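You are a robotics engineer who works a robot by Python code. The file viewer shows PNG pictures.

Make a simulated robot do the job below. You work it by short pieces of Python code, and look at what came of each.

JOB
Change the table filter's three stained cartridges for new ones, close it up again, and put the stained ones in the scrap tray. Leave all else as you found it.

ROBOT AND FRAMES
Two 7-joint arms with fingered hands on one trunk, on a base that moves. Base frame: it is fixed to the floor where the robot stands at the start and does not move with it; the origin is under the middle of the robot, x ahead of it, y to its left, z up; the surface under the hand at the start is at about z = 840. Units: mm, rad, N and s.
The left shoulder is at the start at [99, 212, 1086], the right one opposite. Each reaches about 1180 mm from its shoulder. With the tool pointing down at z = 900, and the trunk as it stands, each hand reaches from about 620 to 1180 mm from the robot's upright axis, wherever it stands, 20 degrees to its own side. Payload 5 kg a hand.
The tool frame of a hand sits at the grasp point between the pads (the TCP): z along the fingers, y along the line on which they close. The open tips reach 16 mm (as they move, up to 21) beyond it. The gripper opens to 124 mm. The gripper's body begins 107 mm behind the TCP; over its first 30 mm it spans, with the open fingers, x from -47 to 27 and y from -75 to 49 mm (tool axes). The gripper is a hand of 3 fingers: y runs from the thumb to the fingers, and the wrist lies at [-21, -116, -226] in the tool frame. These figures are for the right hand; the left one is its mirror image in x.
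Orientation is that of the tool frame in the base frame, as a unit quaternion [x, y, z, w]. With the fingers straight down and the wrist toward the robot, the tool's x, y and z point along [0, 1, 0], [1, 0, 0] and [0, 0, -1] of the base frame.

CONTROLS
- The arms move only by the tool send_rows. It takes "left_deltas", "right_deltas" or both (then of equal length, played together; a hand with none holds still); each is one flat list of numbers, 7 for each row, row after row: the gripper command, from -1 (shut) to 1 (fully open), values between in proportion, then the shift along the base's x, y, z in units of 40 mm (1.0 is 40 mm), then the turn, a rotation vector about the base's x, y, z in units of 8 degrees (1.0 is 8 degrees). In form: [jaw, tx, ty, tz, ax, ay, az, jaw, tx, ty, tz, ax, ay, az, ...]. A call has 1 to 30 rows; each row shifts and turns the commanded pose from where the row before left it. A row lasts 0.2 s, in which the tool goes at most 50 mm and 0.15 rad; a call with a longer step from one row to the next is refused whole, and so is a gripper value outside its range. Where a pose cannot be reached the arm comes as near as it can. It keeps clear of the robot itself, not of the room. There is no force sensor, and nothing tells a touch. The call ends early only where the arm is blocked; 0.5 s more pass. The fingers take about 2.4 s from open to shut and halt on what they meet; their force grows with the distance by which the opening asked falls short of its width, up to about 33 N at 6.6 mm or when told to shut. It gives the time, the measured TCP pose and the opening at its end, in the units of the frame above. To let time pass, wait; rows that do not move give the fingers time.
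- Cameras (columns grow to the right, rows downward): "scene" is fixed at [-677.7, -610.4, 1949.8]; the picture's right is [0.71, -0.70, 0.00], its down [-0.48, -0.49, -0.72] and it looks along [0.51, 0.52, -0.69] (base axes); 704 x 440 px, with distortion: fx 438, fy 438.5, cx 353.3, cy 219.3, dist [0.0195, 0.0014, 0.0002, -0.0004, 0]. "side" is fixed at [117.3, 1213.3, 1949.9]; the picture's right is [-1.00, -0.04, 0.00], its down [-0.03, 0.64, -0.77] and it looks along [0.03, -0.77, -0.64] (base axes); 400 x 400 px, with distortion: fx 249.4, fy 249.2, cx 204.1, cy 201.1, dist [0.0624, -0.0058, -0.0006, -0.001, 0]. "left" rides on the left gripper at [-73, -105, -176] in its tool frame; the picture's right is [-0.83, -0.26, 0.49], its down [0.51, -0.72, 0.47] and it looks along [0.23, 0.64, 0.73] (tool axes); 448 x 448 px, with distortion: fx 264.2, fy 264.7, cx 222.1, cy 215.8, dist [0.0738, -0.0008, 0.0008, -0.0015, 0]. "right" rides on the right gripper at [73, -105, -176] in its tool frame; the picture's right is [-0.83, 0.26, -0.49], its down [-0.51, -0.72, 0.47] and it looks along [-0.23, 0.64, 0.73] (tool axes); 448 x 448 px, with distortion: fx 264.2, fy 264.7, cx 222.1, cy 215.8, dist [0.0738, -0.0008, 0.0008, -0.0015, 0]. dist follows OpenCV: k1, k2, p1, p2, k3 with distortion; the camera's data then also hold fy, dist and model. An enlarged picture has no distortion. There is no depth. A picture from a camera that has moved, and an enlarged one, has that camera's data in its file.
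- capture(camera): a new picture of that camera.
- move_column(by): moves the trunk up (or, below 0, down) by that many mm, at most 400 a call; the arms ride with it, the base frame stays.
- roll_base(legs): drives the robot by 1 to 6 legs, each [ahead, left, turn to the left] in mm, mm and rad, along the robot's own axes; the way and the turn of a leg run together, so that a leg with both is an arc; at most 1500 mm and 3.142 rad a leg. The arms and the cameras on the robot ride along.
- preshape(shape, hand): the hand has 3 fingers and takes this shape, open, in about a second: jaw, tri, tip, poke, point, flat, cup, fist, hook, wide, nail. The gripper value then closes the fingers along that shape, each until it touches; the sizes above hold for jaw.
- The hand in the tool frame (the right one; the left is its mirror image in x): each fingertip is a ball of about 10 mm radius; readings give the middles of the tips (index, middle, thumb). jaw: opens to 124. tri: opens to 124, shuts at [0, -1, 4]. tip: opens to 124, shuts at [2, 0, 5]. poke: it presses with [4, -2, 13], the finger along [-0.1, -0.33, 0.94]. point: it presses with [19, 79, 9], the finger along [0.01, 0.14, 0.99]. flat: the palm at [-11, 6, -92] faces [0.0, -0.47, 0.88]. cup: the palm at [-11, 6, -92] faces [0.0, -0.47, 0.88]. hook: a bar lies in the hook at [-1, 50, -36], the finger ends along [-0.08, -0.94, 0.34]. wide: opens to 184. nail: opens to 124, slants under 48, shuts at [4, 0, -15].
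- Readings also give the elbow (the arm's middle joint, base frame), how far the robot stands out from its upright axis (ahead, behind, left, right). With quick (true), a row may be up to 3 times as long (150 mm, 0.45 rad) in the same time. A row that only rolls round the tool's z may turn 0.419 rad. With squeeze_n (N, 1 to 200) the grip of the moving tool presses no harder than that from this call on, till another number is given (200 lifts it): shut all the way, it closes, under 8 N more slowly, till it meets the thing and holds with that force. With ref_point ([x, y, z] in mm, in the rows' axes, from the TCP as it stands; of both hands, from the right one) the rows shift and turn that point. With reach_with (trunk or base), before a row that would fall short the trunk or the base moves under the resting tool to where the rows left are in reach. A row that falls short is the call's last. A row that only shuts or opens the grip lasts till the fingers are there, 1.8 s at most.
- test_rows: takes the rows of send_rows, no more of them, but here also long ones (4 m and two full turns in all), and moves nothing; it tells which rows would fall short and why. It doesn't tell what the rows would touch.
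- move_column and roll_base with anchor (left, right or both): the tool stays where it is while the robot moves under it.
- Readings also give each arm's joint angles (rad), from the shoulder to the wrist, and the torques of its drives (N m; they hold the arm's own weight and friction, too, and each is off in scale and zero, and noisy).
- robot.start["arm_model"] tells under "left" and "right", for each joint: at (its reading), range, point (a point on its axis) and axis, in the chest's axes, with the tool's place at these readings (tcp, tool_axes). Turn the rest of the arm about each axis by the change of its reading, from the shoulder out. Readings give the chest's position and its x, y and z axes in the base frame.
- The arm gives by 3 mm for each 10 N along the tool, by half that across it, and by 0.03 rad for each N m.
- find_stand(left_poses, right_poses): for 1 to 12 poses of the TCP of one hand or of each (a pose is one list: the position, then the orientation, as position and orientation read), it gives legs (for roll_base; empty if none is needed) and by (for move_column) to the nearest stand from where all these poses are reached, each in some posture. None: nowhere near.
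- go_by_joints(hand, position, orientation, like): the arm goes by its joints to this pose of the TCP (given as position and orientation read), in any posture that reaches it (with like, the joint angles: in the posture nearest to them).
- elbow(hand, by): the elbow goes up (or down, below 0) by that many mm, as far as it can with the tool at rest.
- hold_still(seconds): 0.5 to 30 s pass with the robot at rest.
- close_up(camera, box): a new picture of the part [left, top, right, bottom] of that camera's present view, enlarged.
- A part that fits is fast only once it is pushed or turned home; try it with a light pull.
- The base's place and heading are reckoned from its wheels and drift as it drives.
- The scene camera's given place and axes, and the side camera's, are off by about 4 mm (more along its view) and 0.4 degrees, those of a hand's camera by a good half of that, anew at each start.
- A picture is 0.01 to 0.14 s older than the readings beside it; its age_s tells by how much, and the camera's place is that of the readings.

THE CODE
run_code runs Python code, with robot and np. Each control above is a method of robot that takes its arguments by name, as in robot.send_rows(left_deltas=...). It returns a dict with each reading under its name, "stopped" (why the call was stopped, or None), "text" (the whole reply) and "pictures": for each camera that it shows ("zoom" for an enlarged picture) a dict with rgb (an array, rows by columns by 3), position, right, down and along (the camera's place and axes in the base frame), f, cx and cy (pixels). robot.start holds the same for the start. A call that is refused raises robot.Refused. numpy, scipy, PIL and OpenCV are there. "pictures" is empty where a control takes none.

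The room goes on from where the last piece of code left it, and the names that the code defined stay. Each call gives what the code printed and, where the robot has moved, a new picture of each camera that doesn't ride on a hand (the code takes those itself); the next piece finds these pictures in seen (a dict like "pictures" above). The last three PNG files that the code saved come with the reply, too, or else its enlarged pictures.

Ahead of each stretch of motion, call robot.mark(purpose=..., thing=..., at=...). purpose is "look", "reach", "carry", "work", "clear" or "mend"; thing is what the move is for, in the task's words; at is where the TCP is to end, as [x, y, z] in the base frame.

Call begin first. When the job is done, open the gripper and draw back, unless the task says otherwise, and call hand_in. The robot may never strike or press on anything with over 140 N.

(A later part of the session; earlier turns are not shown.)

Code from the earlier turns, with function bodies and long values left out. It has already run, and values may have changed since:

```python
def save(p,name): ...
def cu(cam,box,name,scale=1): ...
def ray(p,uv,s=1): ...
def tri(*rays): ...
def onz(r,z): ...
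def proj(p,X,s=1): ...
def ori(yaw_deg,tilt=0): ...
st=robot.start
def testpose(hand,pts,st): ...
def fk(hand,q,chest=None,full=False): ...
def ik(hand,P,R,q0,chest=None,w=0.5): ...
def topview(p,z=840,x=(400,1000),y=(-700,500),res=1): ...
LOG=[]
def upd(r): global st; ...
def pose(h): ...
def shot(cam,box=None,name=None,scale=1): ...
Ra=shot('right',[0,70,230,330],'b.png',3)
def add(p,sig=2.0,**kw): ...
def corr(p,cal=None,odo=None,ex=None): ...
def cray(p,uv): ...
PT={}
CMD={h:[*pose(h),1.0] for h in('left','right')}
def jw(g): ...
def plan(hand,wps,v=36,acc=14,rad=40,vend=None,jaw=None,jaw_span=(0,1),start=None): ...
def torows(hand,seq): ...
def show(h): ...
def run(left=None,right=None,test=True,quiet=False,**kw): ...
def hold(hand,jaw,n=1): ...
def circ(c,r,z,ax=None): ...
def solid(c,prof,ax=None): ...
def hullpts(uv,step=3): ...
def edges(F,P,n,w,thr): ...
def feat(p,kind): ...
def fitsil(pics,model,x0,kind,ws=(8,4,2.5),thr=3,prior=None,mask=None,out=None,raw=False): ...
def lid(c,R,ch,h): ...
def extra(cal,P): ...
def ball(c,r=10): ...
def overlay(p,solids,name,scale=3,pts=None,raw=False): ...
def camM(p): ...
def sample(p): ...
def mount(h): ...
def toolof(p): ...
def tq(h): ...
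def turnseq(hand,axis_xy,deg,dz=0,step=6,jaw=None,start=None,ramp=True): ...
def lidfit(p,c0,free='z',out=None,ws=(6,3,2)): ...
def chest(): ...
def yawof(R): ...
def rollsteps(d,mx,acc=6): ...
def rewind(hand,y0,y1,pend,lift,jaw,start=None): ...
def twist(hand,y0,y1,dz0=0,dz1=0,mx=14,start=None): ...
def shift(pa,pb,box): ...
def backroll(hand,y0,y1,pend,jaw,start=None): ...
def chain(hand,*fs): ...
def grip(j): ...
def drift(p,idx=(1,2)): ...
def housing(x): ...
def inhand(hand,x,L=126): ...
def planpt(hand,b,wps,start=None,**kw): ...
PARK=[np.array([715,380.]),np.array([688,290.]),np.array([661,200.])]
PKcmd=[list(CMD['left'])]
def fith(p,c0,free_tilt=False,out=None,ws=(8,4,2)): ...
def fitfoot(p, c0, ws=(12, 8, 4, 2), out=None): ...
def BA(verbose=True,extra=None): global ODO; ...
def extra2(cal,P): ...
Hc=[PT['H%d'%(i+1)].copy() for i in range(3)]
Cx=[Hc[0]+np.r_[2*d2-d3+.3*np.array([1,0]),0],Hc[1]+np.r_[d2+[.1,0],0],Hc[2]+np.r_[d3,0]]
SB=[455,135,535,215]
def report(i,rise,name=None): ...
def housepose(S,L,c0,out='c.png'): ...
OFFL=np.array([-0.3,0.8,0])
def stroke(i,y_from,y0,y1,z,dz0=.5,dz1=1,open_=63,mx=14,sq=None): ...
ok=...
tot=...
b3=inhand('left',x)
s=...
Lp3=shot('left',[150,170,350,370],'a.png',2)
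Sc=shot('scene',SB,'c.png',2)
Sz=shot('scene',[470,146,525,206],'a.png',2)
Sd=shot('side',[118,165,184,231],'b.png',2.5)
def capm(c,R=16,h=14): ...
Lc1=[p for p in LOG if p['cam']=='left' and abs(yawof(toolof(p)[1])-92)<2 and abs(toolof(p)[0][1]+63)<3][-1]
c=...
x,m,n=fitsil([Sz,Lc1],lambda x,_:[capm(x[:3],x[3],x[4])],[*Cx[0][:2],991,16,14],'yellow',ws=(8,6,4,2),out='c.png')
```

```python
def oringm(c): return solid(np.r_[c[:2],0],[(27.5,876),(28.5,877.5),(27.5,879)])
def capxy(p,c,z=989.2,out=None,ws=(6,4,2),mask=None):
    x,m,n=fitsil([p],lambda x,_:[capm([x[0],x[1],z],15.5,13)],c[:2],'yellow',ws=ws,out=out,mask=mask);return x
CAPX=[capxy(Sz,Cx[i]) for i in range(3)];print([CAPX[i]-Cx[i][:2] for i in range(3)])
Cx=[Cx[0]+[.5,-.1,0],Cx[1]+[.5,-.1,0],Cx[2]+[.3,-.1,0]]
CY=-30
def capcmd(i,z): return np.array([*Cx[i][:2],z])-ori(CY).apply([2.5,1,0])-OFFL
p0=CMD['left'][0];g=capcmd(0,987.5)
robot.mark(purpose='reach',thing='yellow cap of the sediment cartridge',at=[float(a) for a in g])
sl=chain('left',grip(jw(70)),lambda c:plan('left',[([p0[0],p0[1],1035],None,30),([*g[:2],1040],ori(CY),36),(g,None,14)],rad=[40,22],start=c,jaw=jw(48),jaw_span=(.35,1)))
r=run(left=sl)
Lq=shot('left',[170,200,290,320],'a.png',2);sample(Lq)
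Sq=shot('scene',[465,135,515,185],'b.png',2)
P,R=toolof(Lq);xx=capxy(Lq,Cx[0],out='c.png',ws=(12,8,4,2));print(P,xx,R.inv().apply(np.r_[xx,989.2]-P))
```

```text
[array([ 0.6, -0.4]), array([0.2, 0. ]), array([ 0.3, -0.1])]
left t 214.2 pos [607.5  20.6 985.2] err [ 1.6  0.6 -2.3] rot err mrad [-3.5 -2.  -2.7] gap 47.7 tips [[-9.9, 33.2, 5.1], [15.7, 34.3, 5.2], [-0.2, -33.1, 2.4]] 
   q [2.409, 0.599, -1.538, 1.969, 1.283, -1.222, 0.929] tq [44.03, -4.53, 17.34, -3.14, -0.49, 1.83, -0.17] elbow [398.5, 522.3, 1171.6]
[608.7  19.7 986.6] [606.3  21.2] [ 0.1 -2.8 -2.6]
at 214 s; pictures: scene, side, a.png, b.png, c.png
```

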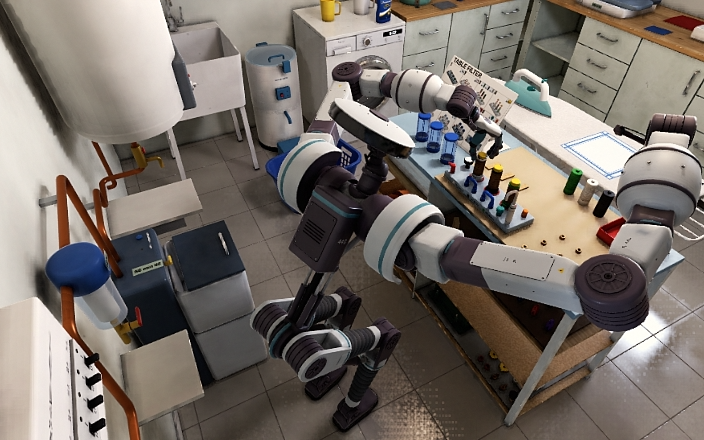

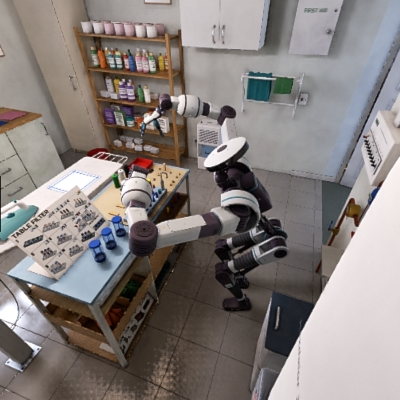

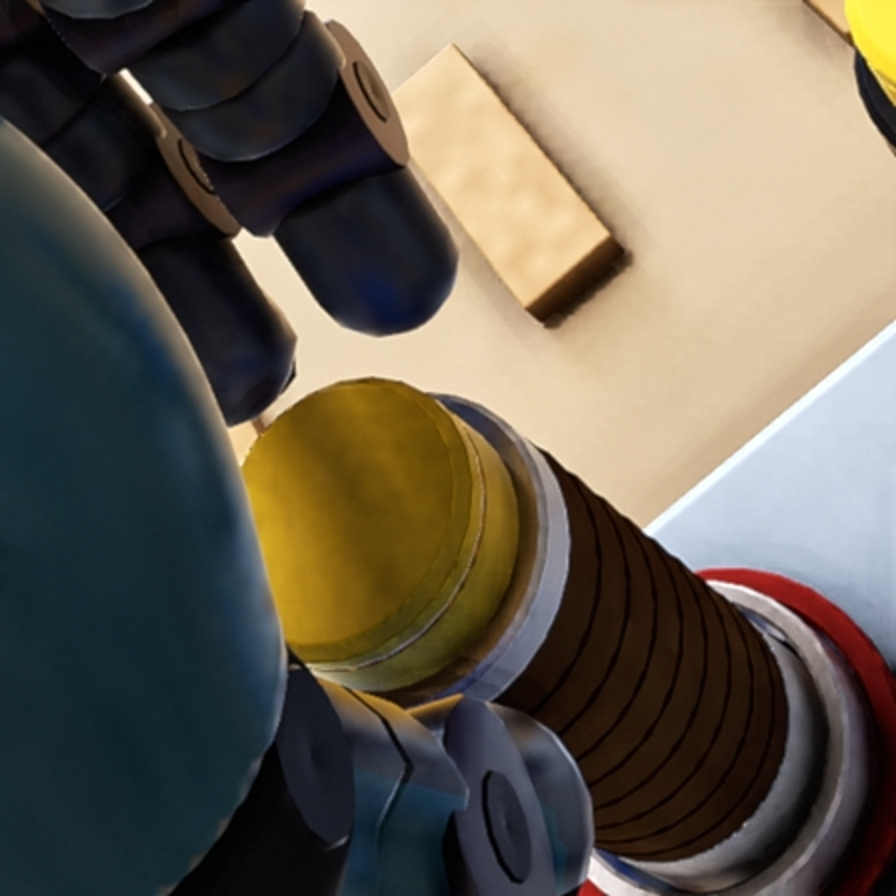

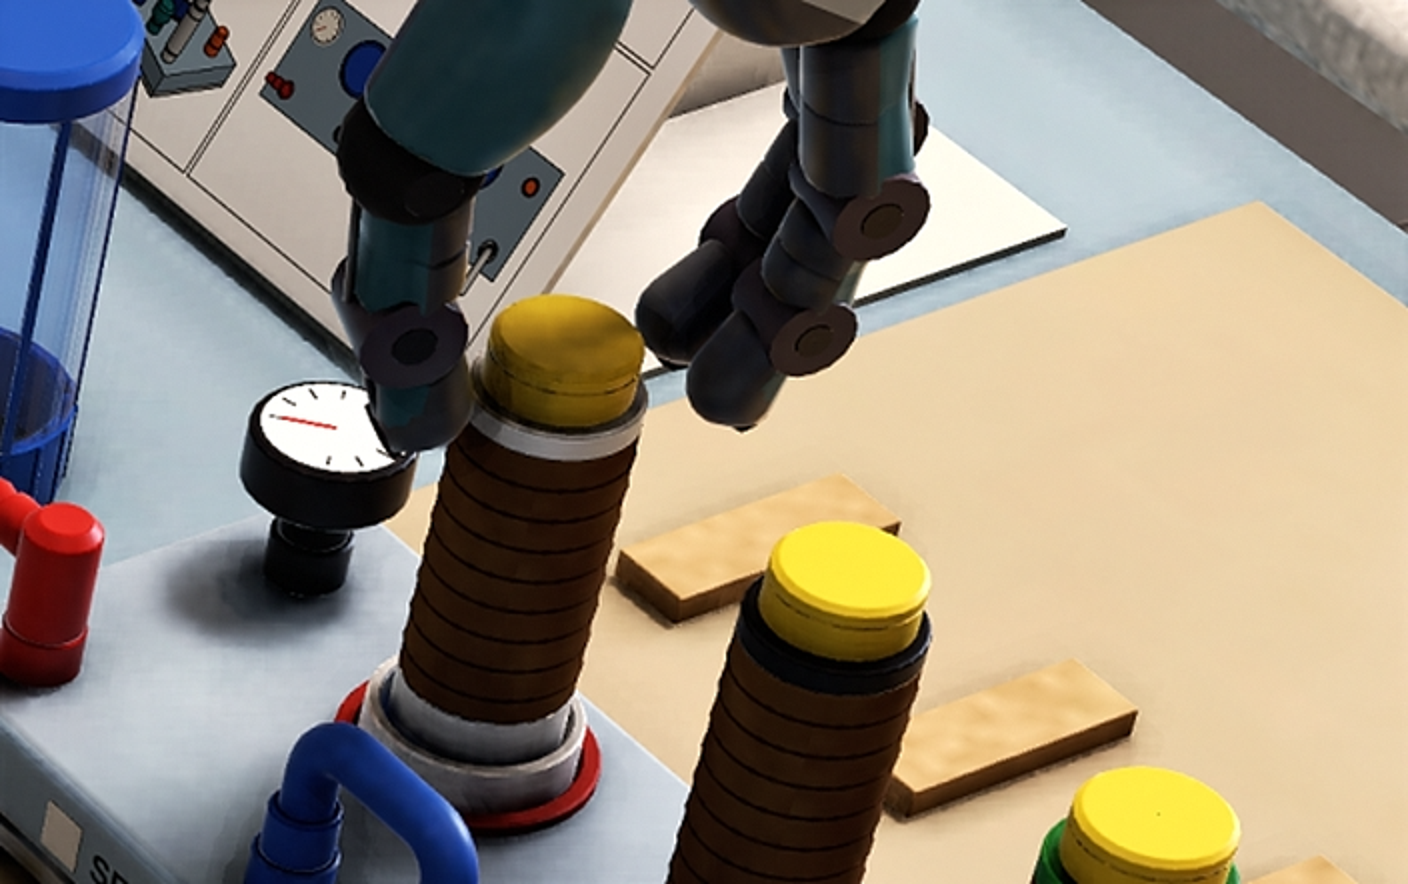

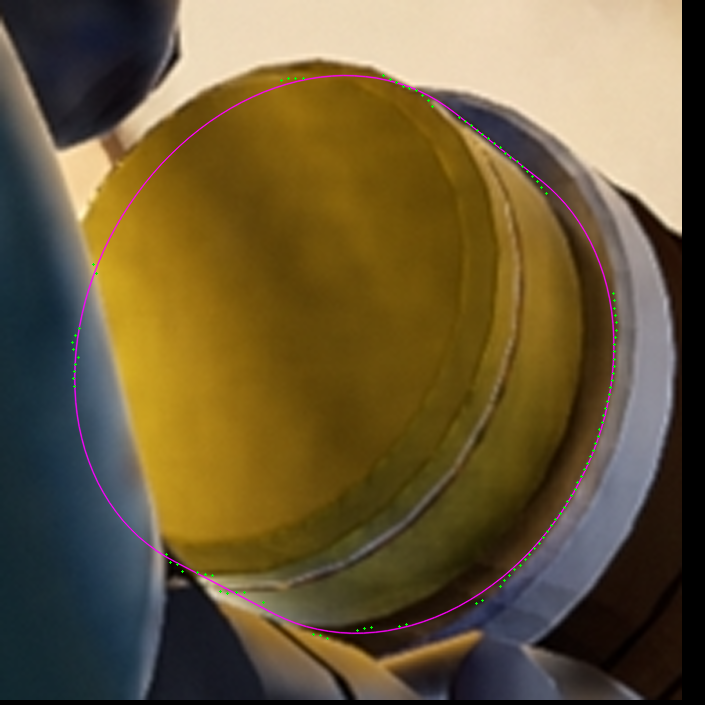

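```python
def capfit(p,c,z=989.2,out=None,ws=(10,6,3,2)):
    x,m,n=fitsil([p],lambda x,_:[capm([x[0],x[1],z],15.8,13)],c[:2],'rgb',ws=ws,out=out,thr=2,mask=lambda i,j,P,n:(n@[.2,-.98]>.55)|(n@[.95,.3]>.8));return x
Lq2=shot('left',[170,200,290,320]);print(Lq2['position']-Lq['position'])
xx=capfit(Lq,np.array([607.5,23.0]),out='c.png',ws=(6,3,2));print(P,xx,R.inv().apply(np.r_[xx,989.2]-P))
tips=P+R.apply(np.array(st['left_fingertips']))
overlay(Sq,[ball(t) for t in tips]+[capm(np.r_[Cx[0][:2],989.2],15.5,13)],'a.png',2)
overlay(Lq,[ball(t) for t in tips]+[capm(np.r_[Cx[0][:2],989.2],15.5,13)],'b.png',2)
print(st['chest position'],st['trunk travel left (down, up)'])
```

```text
[0. 0. 0.]
[608.7  19.7 986.6] [606.5  21.7] [ 0.6 -2.9 -2.6]
[-22.1, 70.6, 1097.4] [-275.0, 288.0]
at 214 s; pictures: c.png, a.png, b.png
```

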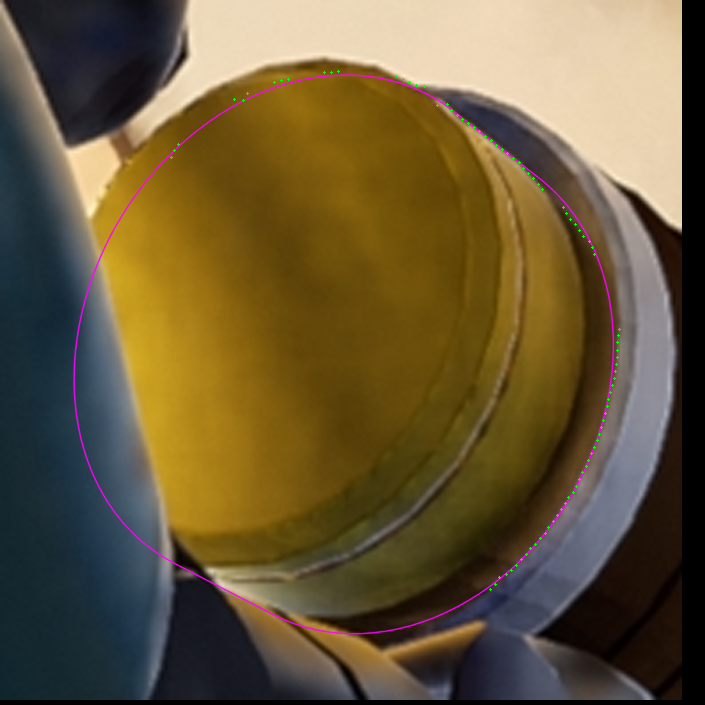

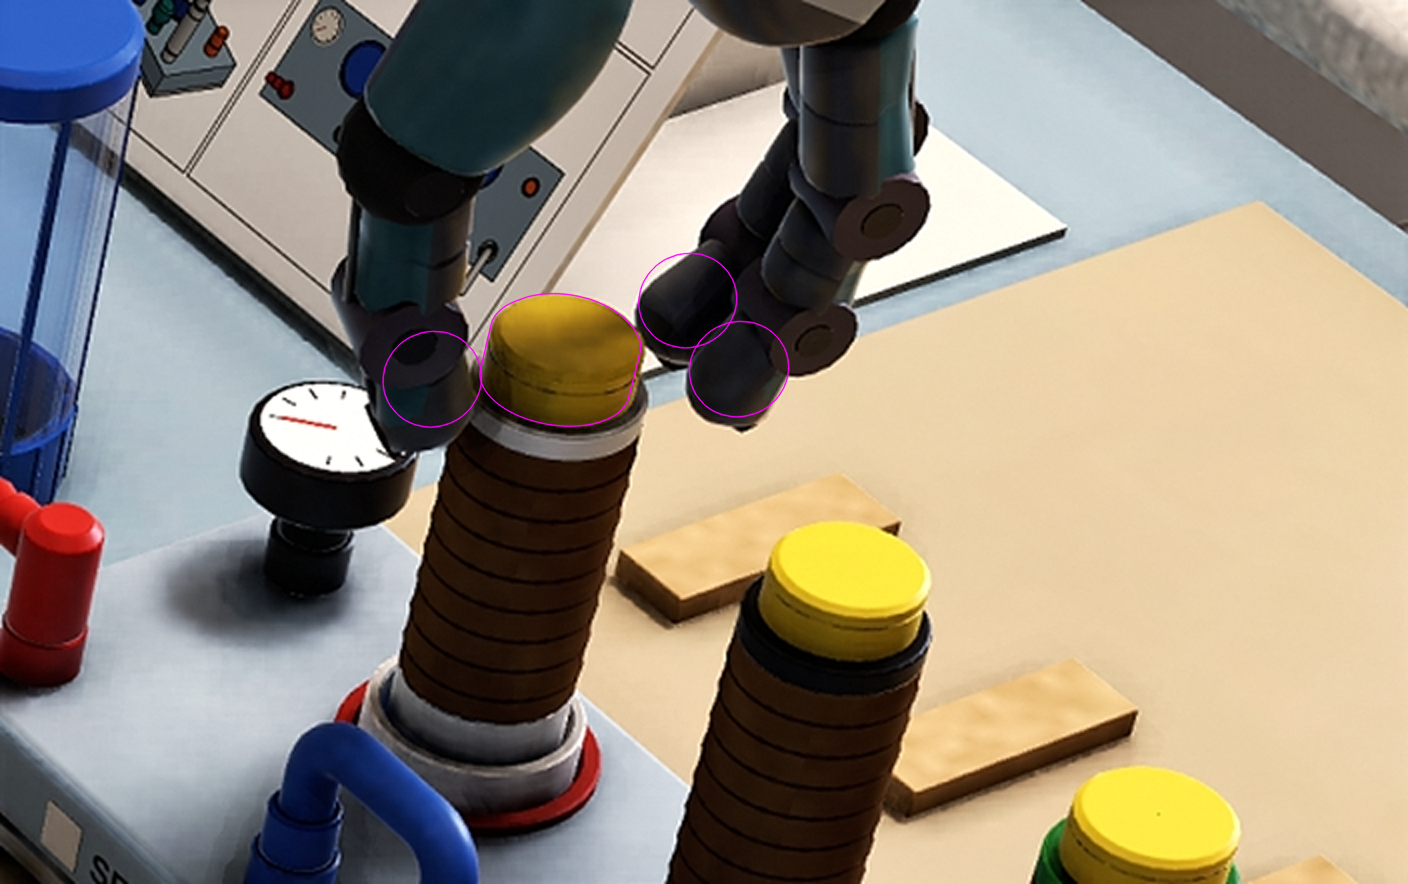

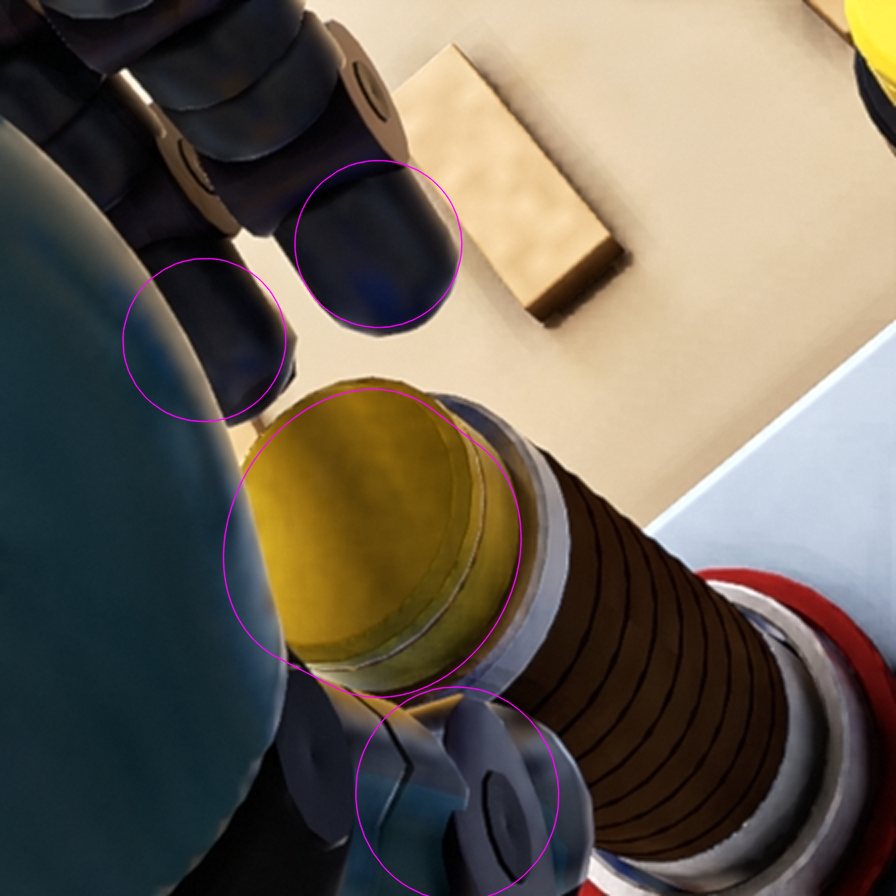

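```python
g=CMD['left'][0]+ori(CY).apply([-0.7,-2.3,0])+[0,0,3.5]
robot.mark(purpose='work',thing='yellow cap of the sediment cartridge',at=[float(a) for a in g+[0,0,7]])
r=run(left=[(g,ori(CY),jw(40)),(g,ori(CY),jw(38)),(g,ori(CY),-1)],squeeze_n=20)
Lq1=shot('left',[170,200,290,320],'a.png',2);sample(Lq1);Gcap=[g.copy()]
r=run(left=plan('left',[(g+[0,0,7],None)],v=3,acc=3))
Lq2=shot('left',[170,200,290,320],'b.png',2);sample(Lq2)
Sq=shot('scene',[465,135,515,185],'c.png',2)
```

```text
left t 215.9 pos [605.3  20.4 989.8] err [ 1.8 -0.1 -1.2] rot err mrad [-3.5 -2.   0. ] gap 29.6 tips [[-8.3, 23.0, 4.8], [14.7, 25.0, 4.0], [0.2, -23.4, 2.7]] 
   q [2.419, 0.6, -1.546, 1.976, 1.288, -1.216, 0.934] tq [42.74, -3.88, 17.5, -3.06, -0.17, 1.52, -0.28] elbow [400.8, 522.9, 1177.7]
left t 217.2 pos [604.3  21.5 998.2] err [0.8 1.  0.2] rot err mrad [-3.5 -2.   0. ] gap 23.5 tips [[-8.1, 21.1, 5.3], [16.1, 23.1, 5.0], [-0.1, -21.1, 2.9]] 
   q [2.426, 0.6, -1.538, 1.972, 1.302, -1.225, 0.927] tq [44.14, -5.11, 18.42, -3.26, -0.3, 1.7, 0.03] elbow [400.2, 526.0, 1182.4]
at 217 s; pictures: scene, side, a.png, b.png, c.png
```

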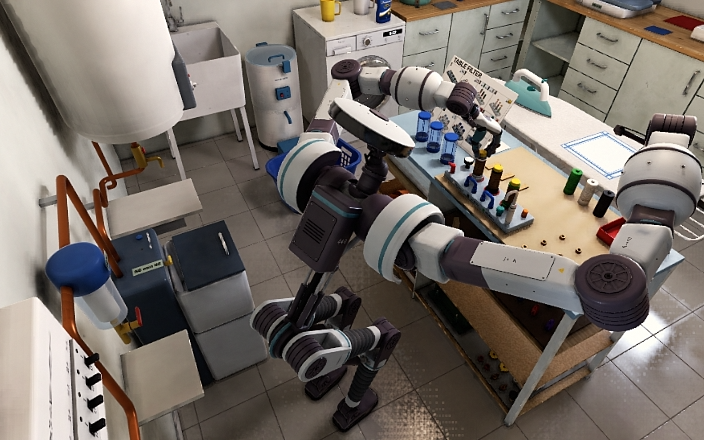

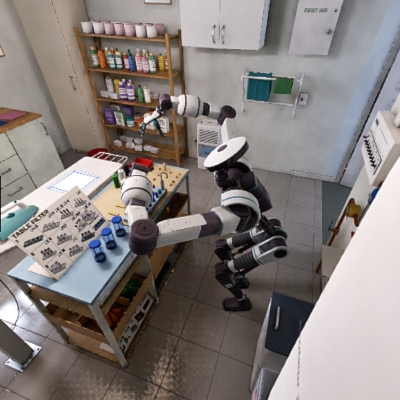

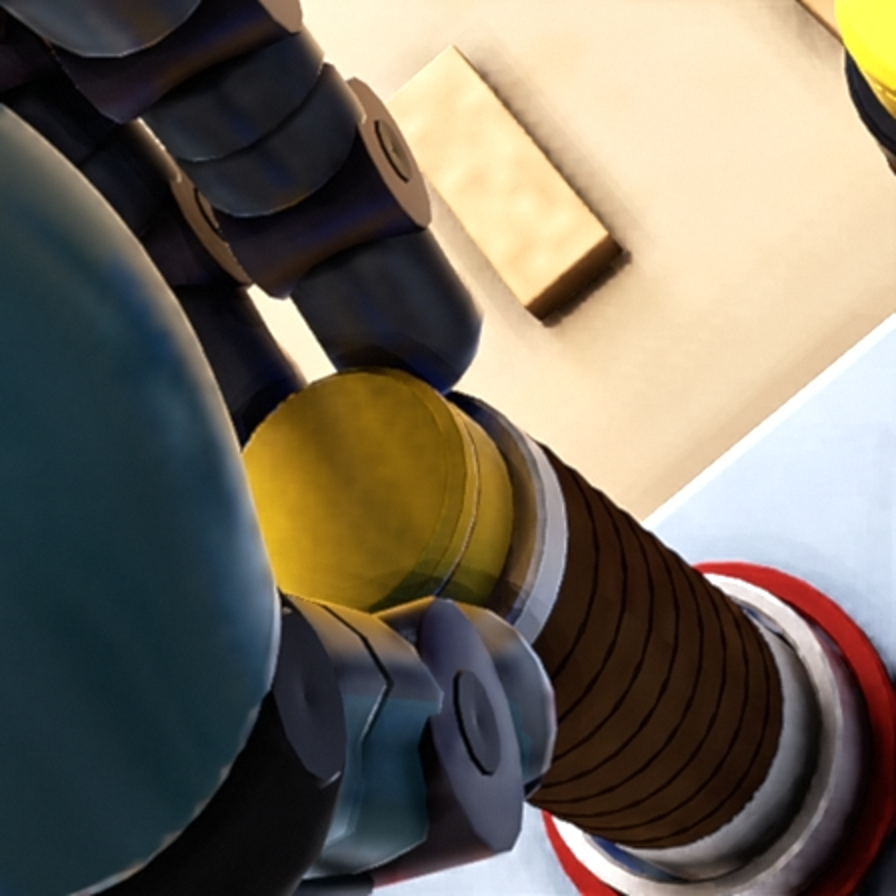

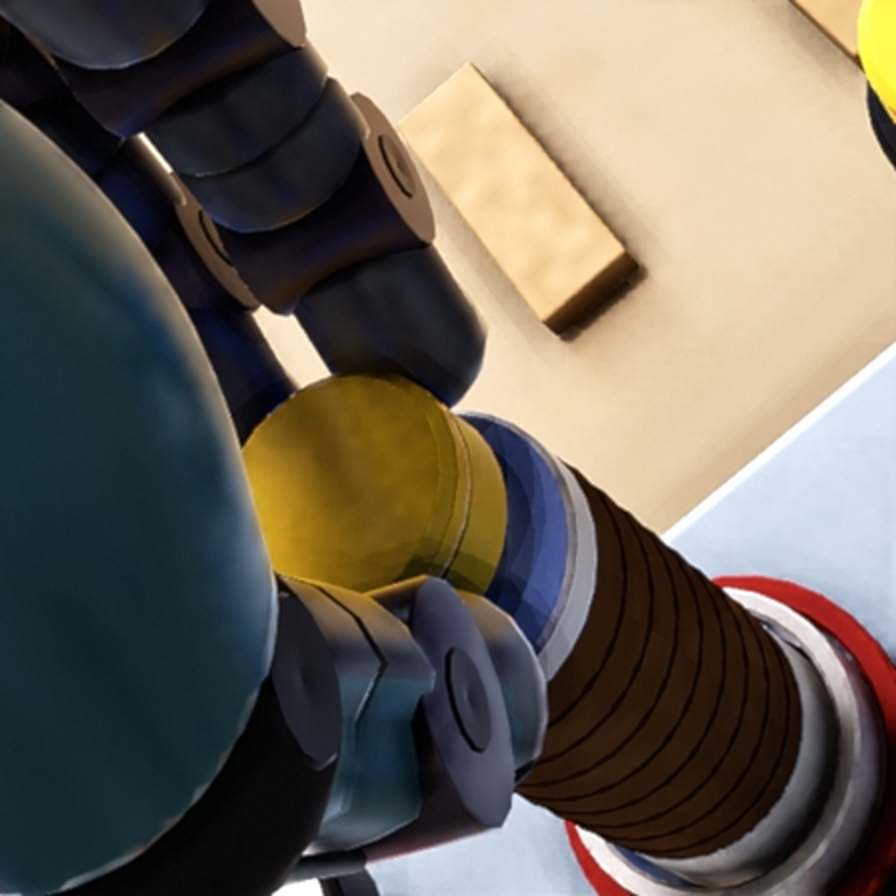

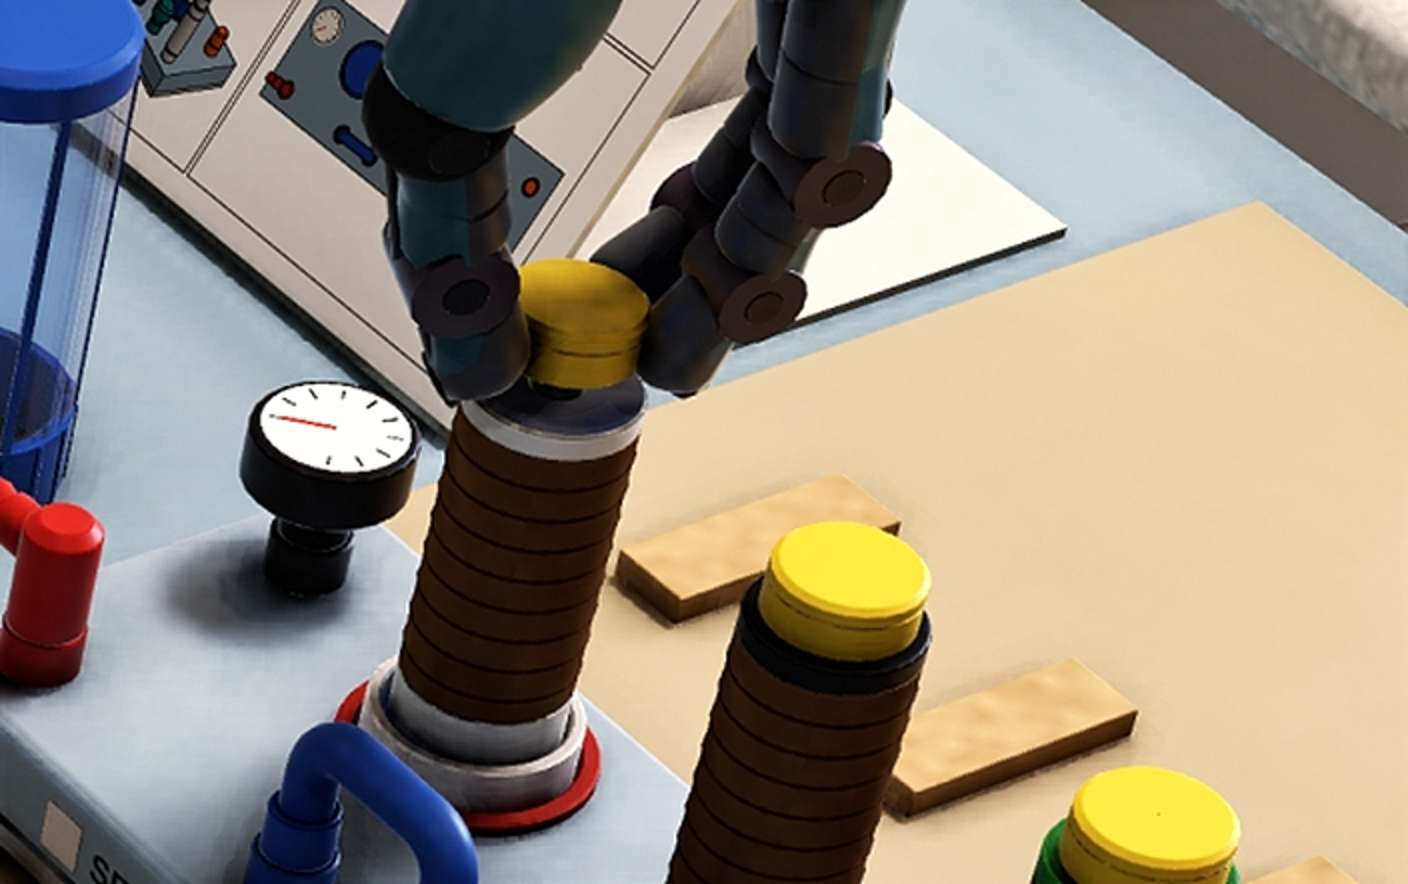

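```python
Rt=shot('right',[75,115,245,345],'a.png',3);sample(Rt)
St=shot('scene',[555,160,650,255],'b.png',2)
Dt=shot('side',[102,150,168,216],'c.png',2.5)
```

```text
at 217 s; pictures: a.png, b.png, c.png
```

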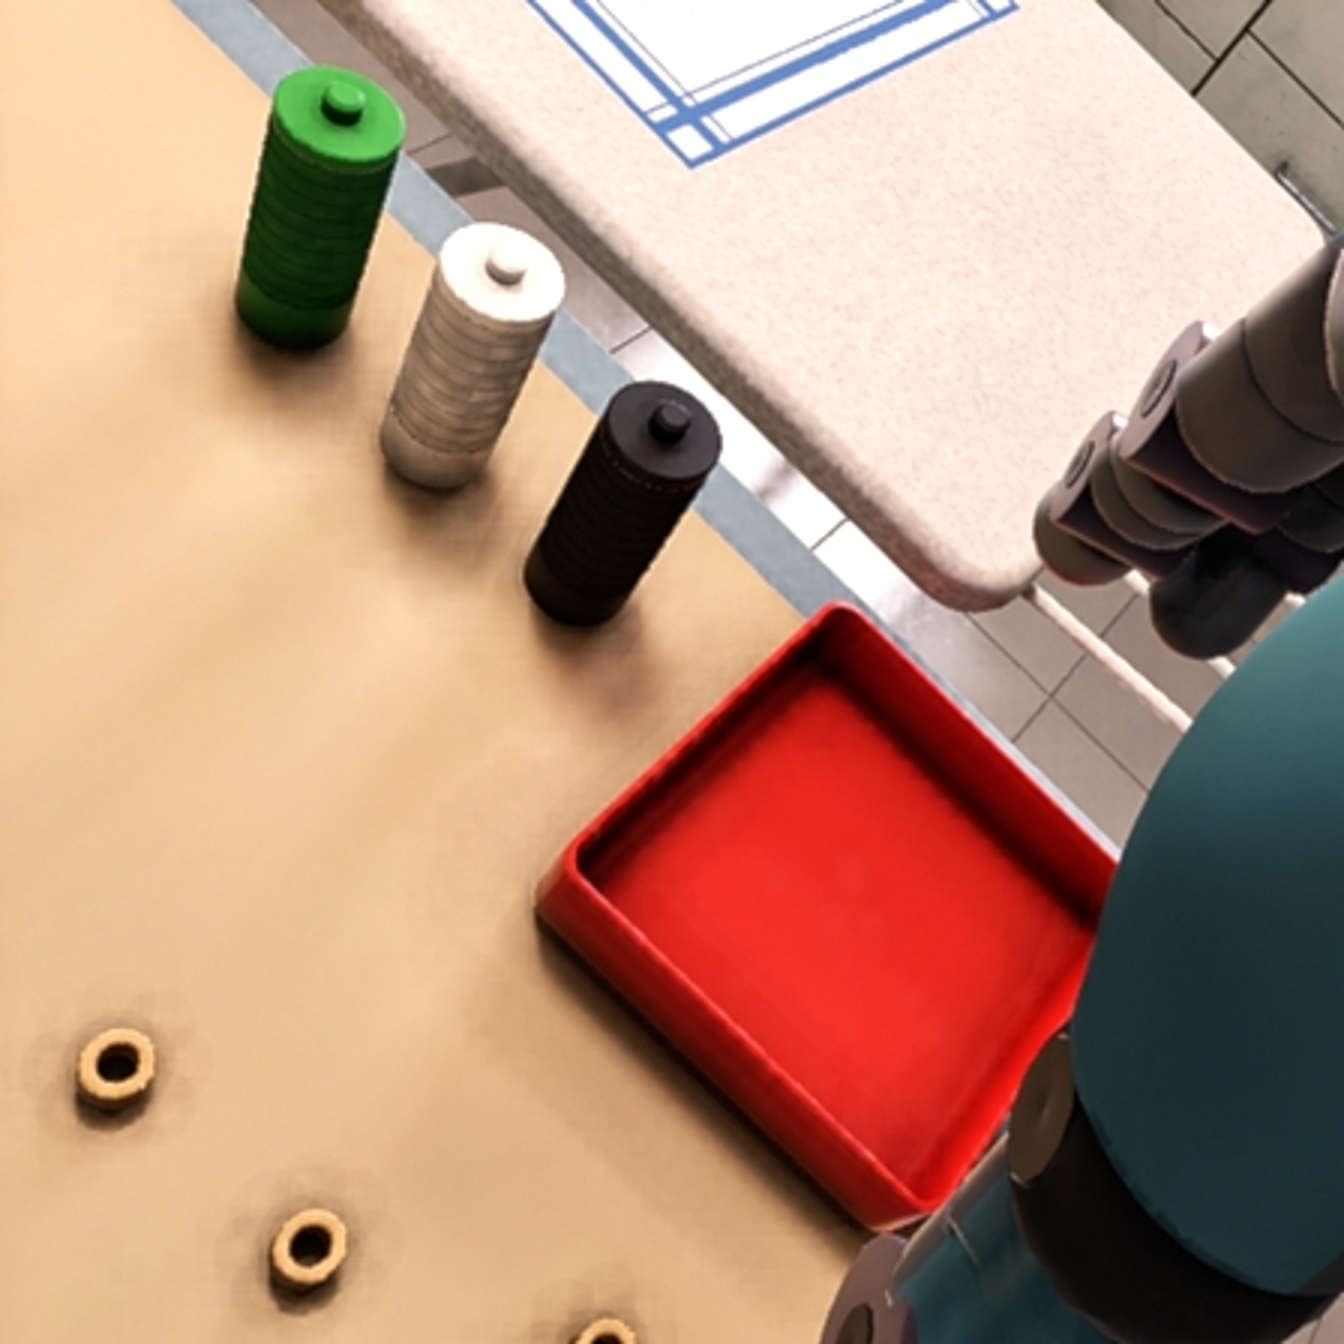

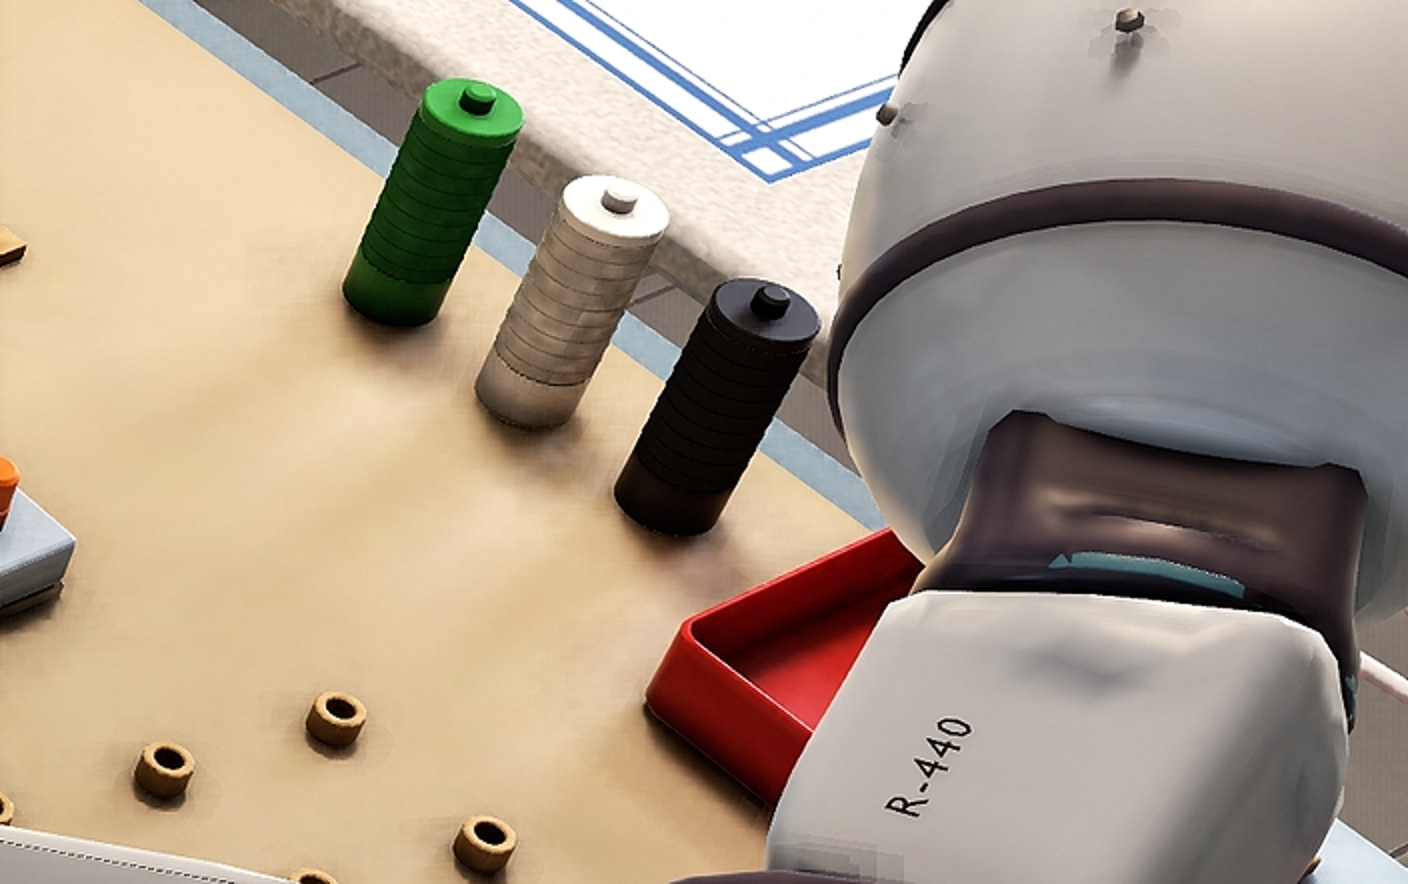

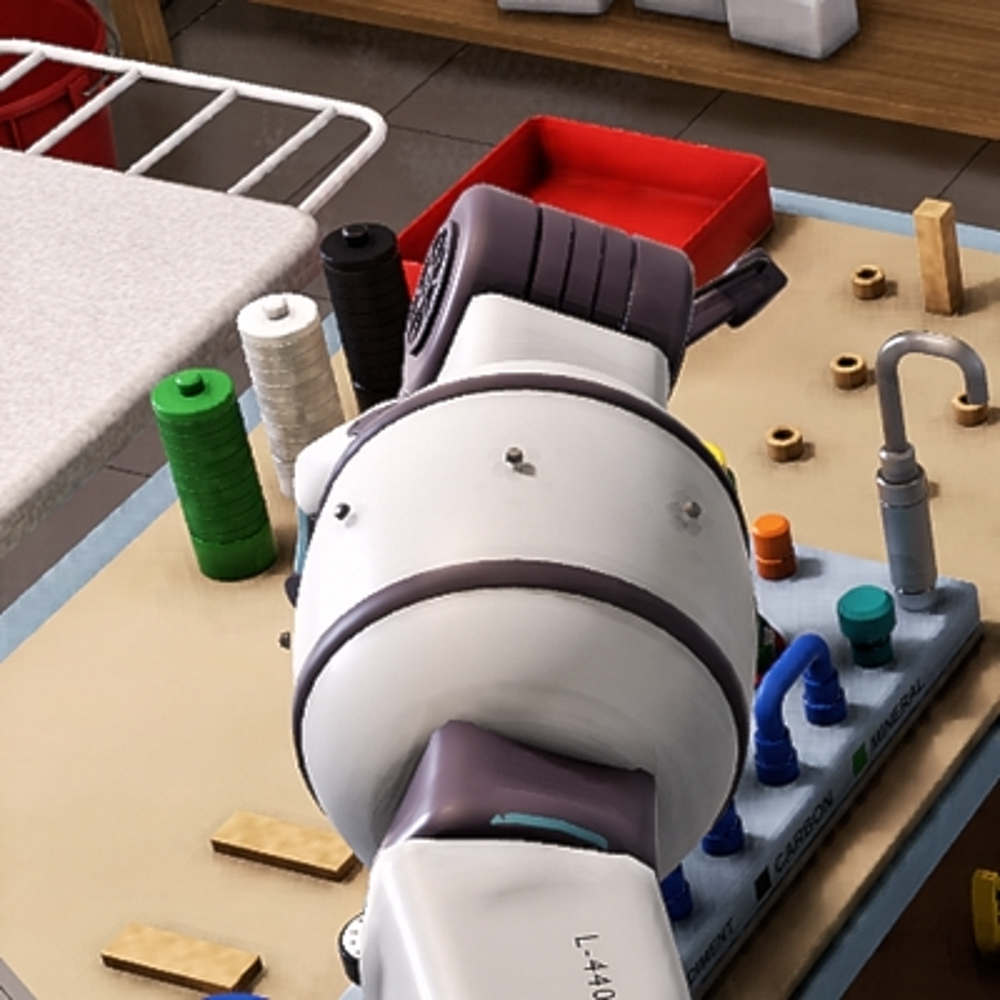

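```python
add(Rt,gstub=(345,95),wstub=(508,262),bstub=(672,414),rA=(117,1062),rC=(309,1243),cloth=(693,167))
add(St,gstub=(480,92),wstub=(621,194),bstub=(773,294),rA=(339,709),rC=(488,834),rB=(167,760),cloth=(771,182))
add(Dt,gstub=(189,378),wstub=(274,302),bstub=(355,231),rA=(785,436),rC=(848,363),s2FR=(236,812),s2FL=(211,844),s1FR=(127,924),s1FL=(102,956),s1NR=(262,956))
add(Ra,cloth=(1194,451))
def extra3(cal,P): return np.r_[extra2(cal,P),(P['gstub'][2]-P['wstub'][2])/.1,(P['bstub'][2]-P['wstub'][2])/.1]
BA(False,extra3)
print([PT['H%d'%(i+1)]-Hc[i] for i in range(3)])
print('tray NL',tri(cray(Rt,(568,856)),cray(St,(683,626))),'NR',tri(cray(Rt,(925,1212)),cray(Dt,(765,157))))
zr=886
TC=[onz(cray(Rt,(568,856)),zr),onz(cray(Rt,(838,603)),zr),onz(cray(Dt,(538,116)),zr),onz(cray(Dt,(765,157)),zr)];print(TC,np.mean(TC,0))
print('U',tri(cray(Sc,(625,643)),cray(Sd,(552,425))),tri(cray(Sc,(450,482)),cray(Sd,(447,555))))
def cartm(c,R=18.5,L=100,ax=None): return solid(c,[(R-1,0),(R,-1),(R,-L+1),(R-1,-L)],ax)
for k,kind in (('gstub','green'),('bstub','dark'),('wstub','rgb')):
    c=PT[k]
    x,m,n=fitsil([Rt,St],lambda x,_:[cartm(x[:3],x[3],x[4])],[c[0],c[1],c[2]-7,18.5,100],'rgb',ws=(5,3,2),out='a.png' if k=='bstub' else None);print(k,x,round(m,2))
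```

```text
rms 0.4546360416413872 pose noise [0.4 0.4 0.2 0.5 0.5 0.4]
scene [-1.2 -1.5  1.2 -5.  -4.5 -2.1] [2.4 2.4 3.2 1.4 1.5 1.6]
side [-0.5  0.6  1.   0.8 -1.4  2.3] [2.4 2.3 3.4 1.4 1.5 1.9]
left [ 2.   2.8 -2.9 -1.4 -0.8  0.7] [0.5 0.5 0.8 1.7 1.7 1.8]
right [ 0.2  0.4  1.  -2.   0.9 -0.3] [1.1 0.9 1.  1.8 1.8 1.8]
odo [-0.3  0.7 -0.4]
H1 [ 605.2   23.1 1006. ] [0.3 0.3 0.2]
H2 [ 578.9  -63.  1006. ] [0.4 0.4 0.2]
H3 [ 552.5 -149.1 1006. ] [0.5 0.5 0.2]
bstub [ 779.6 -391.7  952.7] [1.2 0.9 0.8]
gstub [ 820.6 -258.   952.7] [1.1 0.8 0.8]
rA [ 569.1 -358.5  857.5] [0.9 0.8 0.8]
s1NL [725.4  54.3 852.3] [0.6 0.5 0.6]
wstub [ 798.8 -325.3  952.7] [1.1 0.8 0.8]
[array([-0.,  0., -0.]), array([ 0.,  0., -0.]), array([ 0.1, -0. , -0. ])]
tray NL (array([ 666.6, -433.6,  886.1]), array([0., 0.])) NR (array([ 617.8, -577.5,  889.6]), array([0.5, 0.5]))
[array([ 666.7, -433.6,  886. ]), array([ 801.2, -475. ,  886. ]), array([ 755.6, -623.5,  886. ]), array([ 620.1, -583.8,  886. ])] [ 710.9 -529.   886. ]
U (array([502.2, -87.8, 928.6]), array([2.1, 2.1])) (array([530.7,   0.4, 927.7]), array([0.9, 0.9]))
gstub [ 819.8 -258.5  946.8   18.9  101. ] 0.25
bstub [ 780.7 -392.1  945.2   19.   100.8] 0.25
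wstub [ 803.1 -324.6  944.2   19.   102.7] 0.25
at 217 s; pictures: a.png
```

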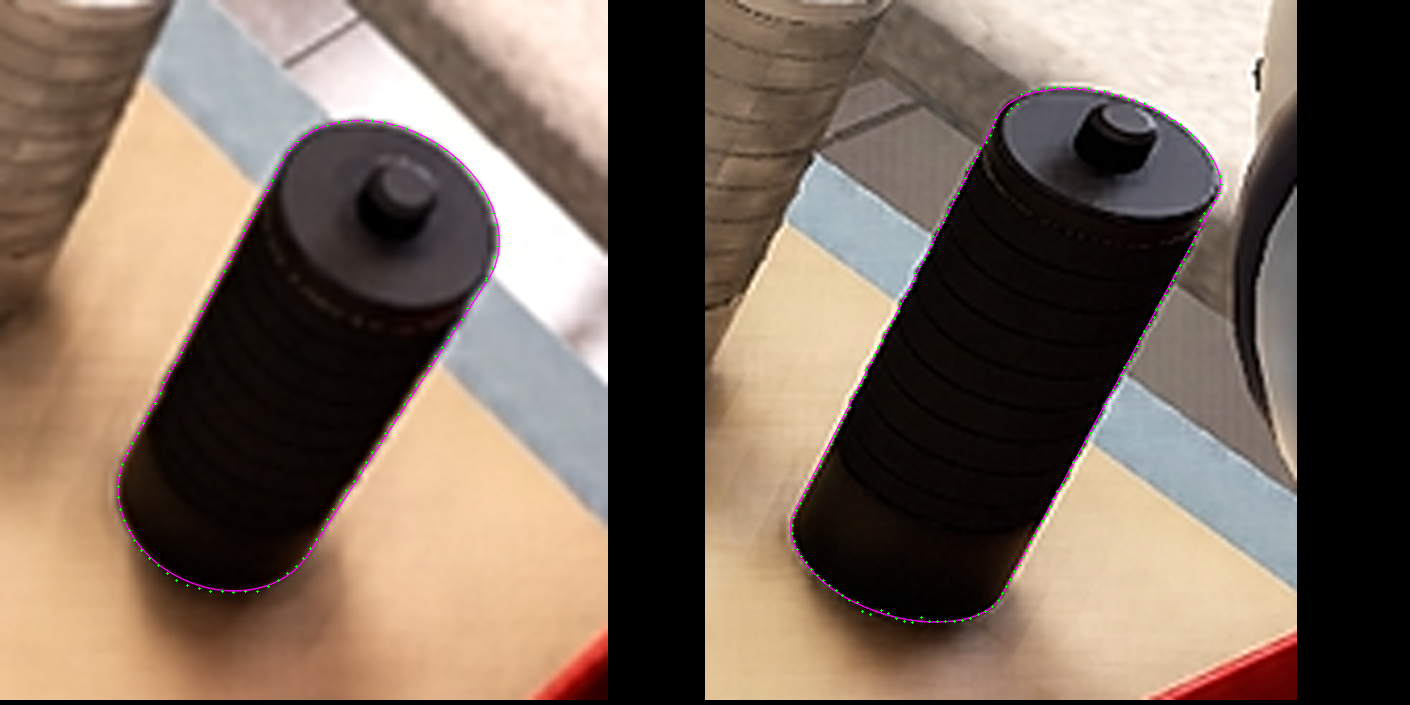

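```python
NEW={'white':np.array([799.3,-325.2]),'black':np.array([779.9,-391.8]),'green':np.array([820.4,-258.2])}
WAIT=np.array([655,265,1050.]);WY=-78
RY=[0,-8,-12]
CR=np.array([-2,0.5,0])
def cartcmd(xy,z,yaw): return np.array([*xy[:2],z])-ori(yaw).apply(CR)
p0=CMD['left'][0]
sl=plan('left',[([p0[0],p0[1],1045],None,24),(WAIT,ori(WY),40)],rad=[25])
g=cartcmd(Cx[0],960,RY[0])
sr=plan('right',[([*g[:2],1075],ori(RY[0]),42),(g,None,22)],rad=[55],jaw=jw(56))
print(len(sl),len(sr),np.array([p for p,_,_ in sr]))
robot.mark(purpose='reach',thing='stained sediment cartridge',at=[float(a) for a in g])
r=run(left=sl,right=sr)
Ra1=shot('right',[120,200,280,360],'a.png',2);sample(Ra1)
Lw=shot('left',None,'b.png',2);sample(Lw)
Sq=shot('scene',[460,135,520,195],'c.png',2)
```

```text
11 20 [[ 560.6 -463.2 1163.8]
 [ 562.6 -442.9 1160.1]
 [ 565.8 -409.1 1153.9]
 [ 569.7 -368.2 1146.5]
 [ 573.6 -327.4 1139. ]
 [ 577.5 -286.5 1131.6]
 [ 581.4 -245.6 1124.2]
 [ 585.3 -204.8 1116.7]
 [ 589.2 -163.9 1109.3]
 [ 593.1 -123.  1101.8]
 [ 597.   -82.1 1094.4]
 [ 600.9  -41.3 1087. ]
 [ 604.3   -5.5 1076.9]
 [ 605.9   11.5 1063. ]
 [ 606.7   19.9 1048.2]
 [ 607.1   24.  1029.7]
 [ 607.2   24.4 1008.3]
 [ 607.2   24.4  986.4]
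 [ 607.2   24.4  966.9]
 [ 607.2   24.4  960. ]]
left t 221.6 pos [ 657.1  265.3 1050.2] err [2.1 0.3 0.2] rot err mrad [-0.2  2.   0.8] gap 22.6 tips [[-9.1, 20.5, 4.9], [16.1, 23.1, 5.0], [-0.7, -20.6, 3.0]] 
   q [2.299, 0.89, -1.311, 1.599, 2.018, -1.374, -0.607] tq [44.04, -6.02, 18.27, 0.15, 1.51, 1.69, -0.25] elbow [320.1, 632.9, 1129.8]
right t 221.6 pos [607.4  25.4 959.9] err [ 0.2  1.  -0.1] rot err mrad [0.  0.  2.8] gap 55.6 tips [[8.7, 36.8, 4.8], [-15.5, 37.4, 4.7], [0.4, -37.8, 3.6]] 
   q [-0.363, 2.505, 1.122, 2.084, 1.265, -1.18, 1.52] tq [39.71, 4.64, 13.84, -7.28, -1.04, 0.46, -0.18] elbow [337.5, -398.8, 1295.7]
at 222 s; pictures: scene, side, a.png, b.png, c.png
```

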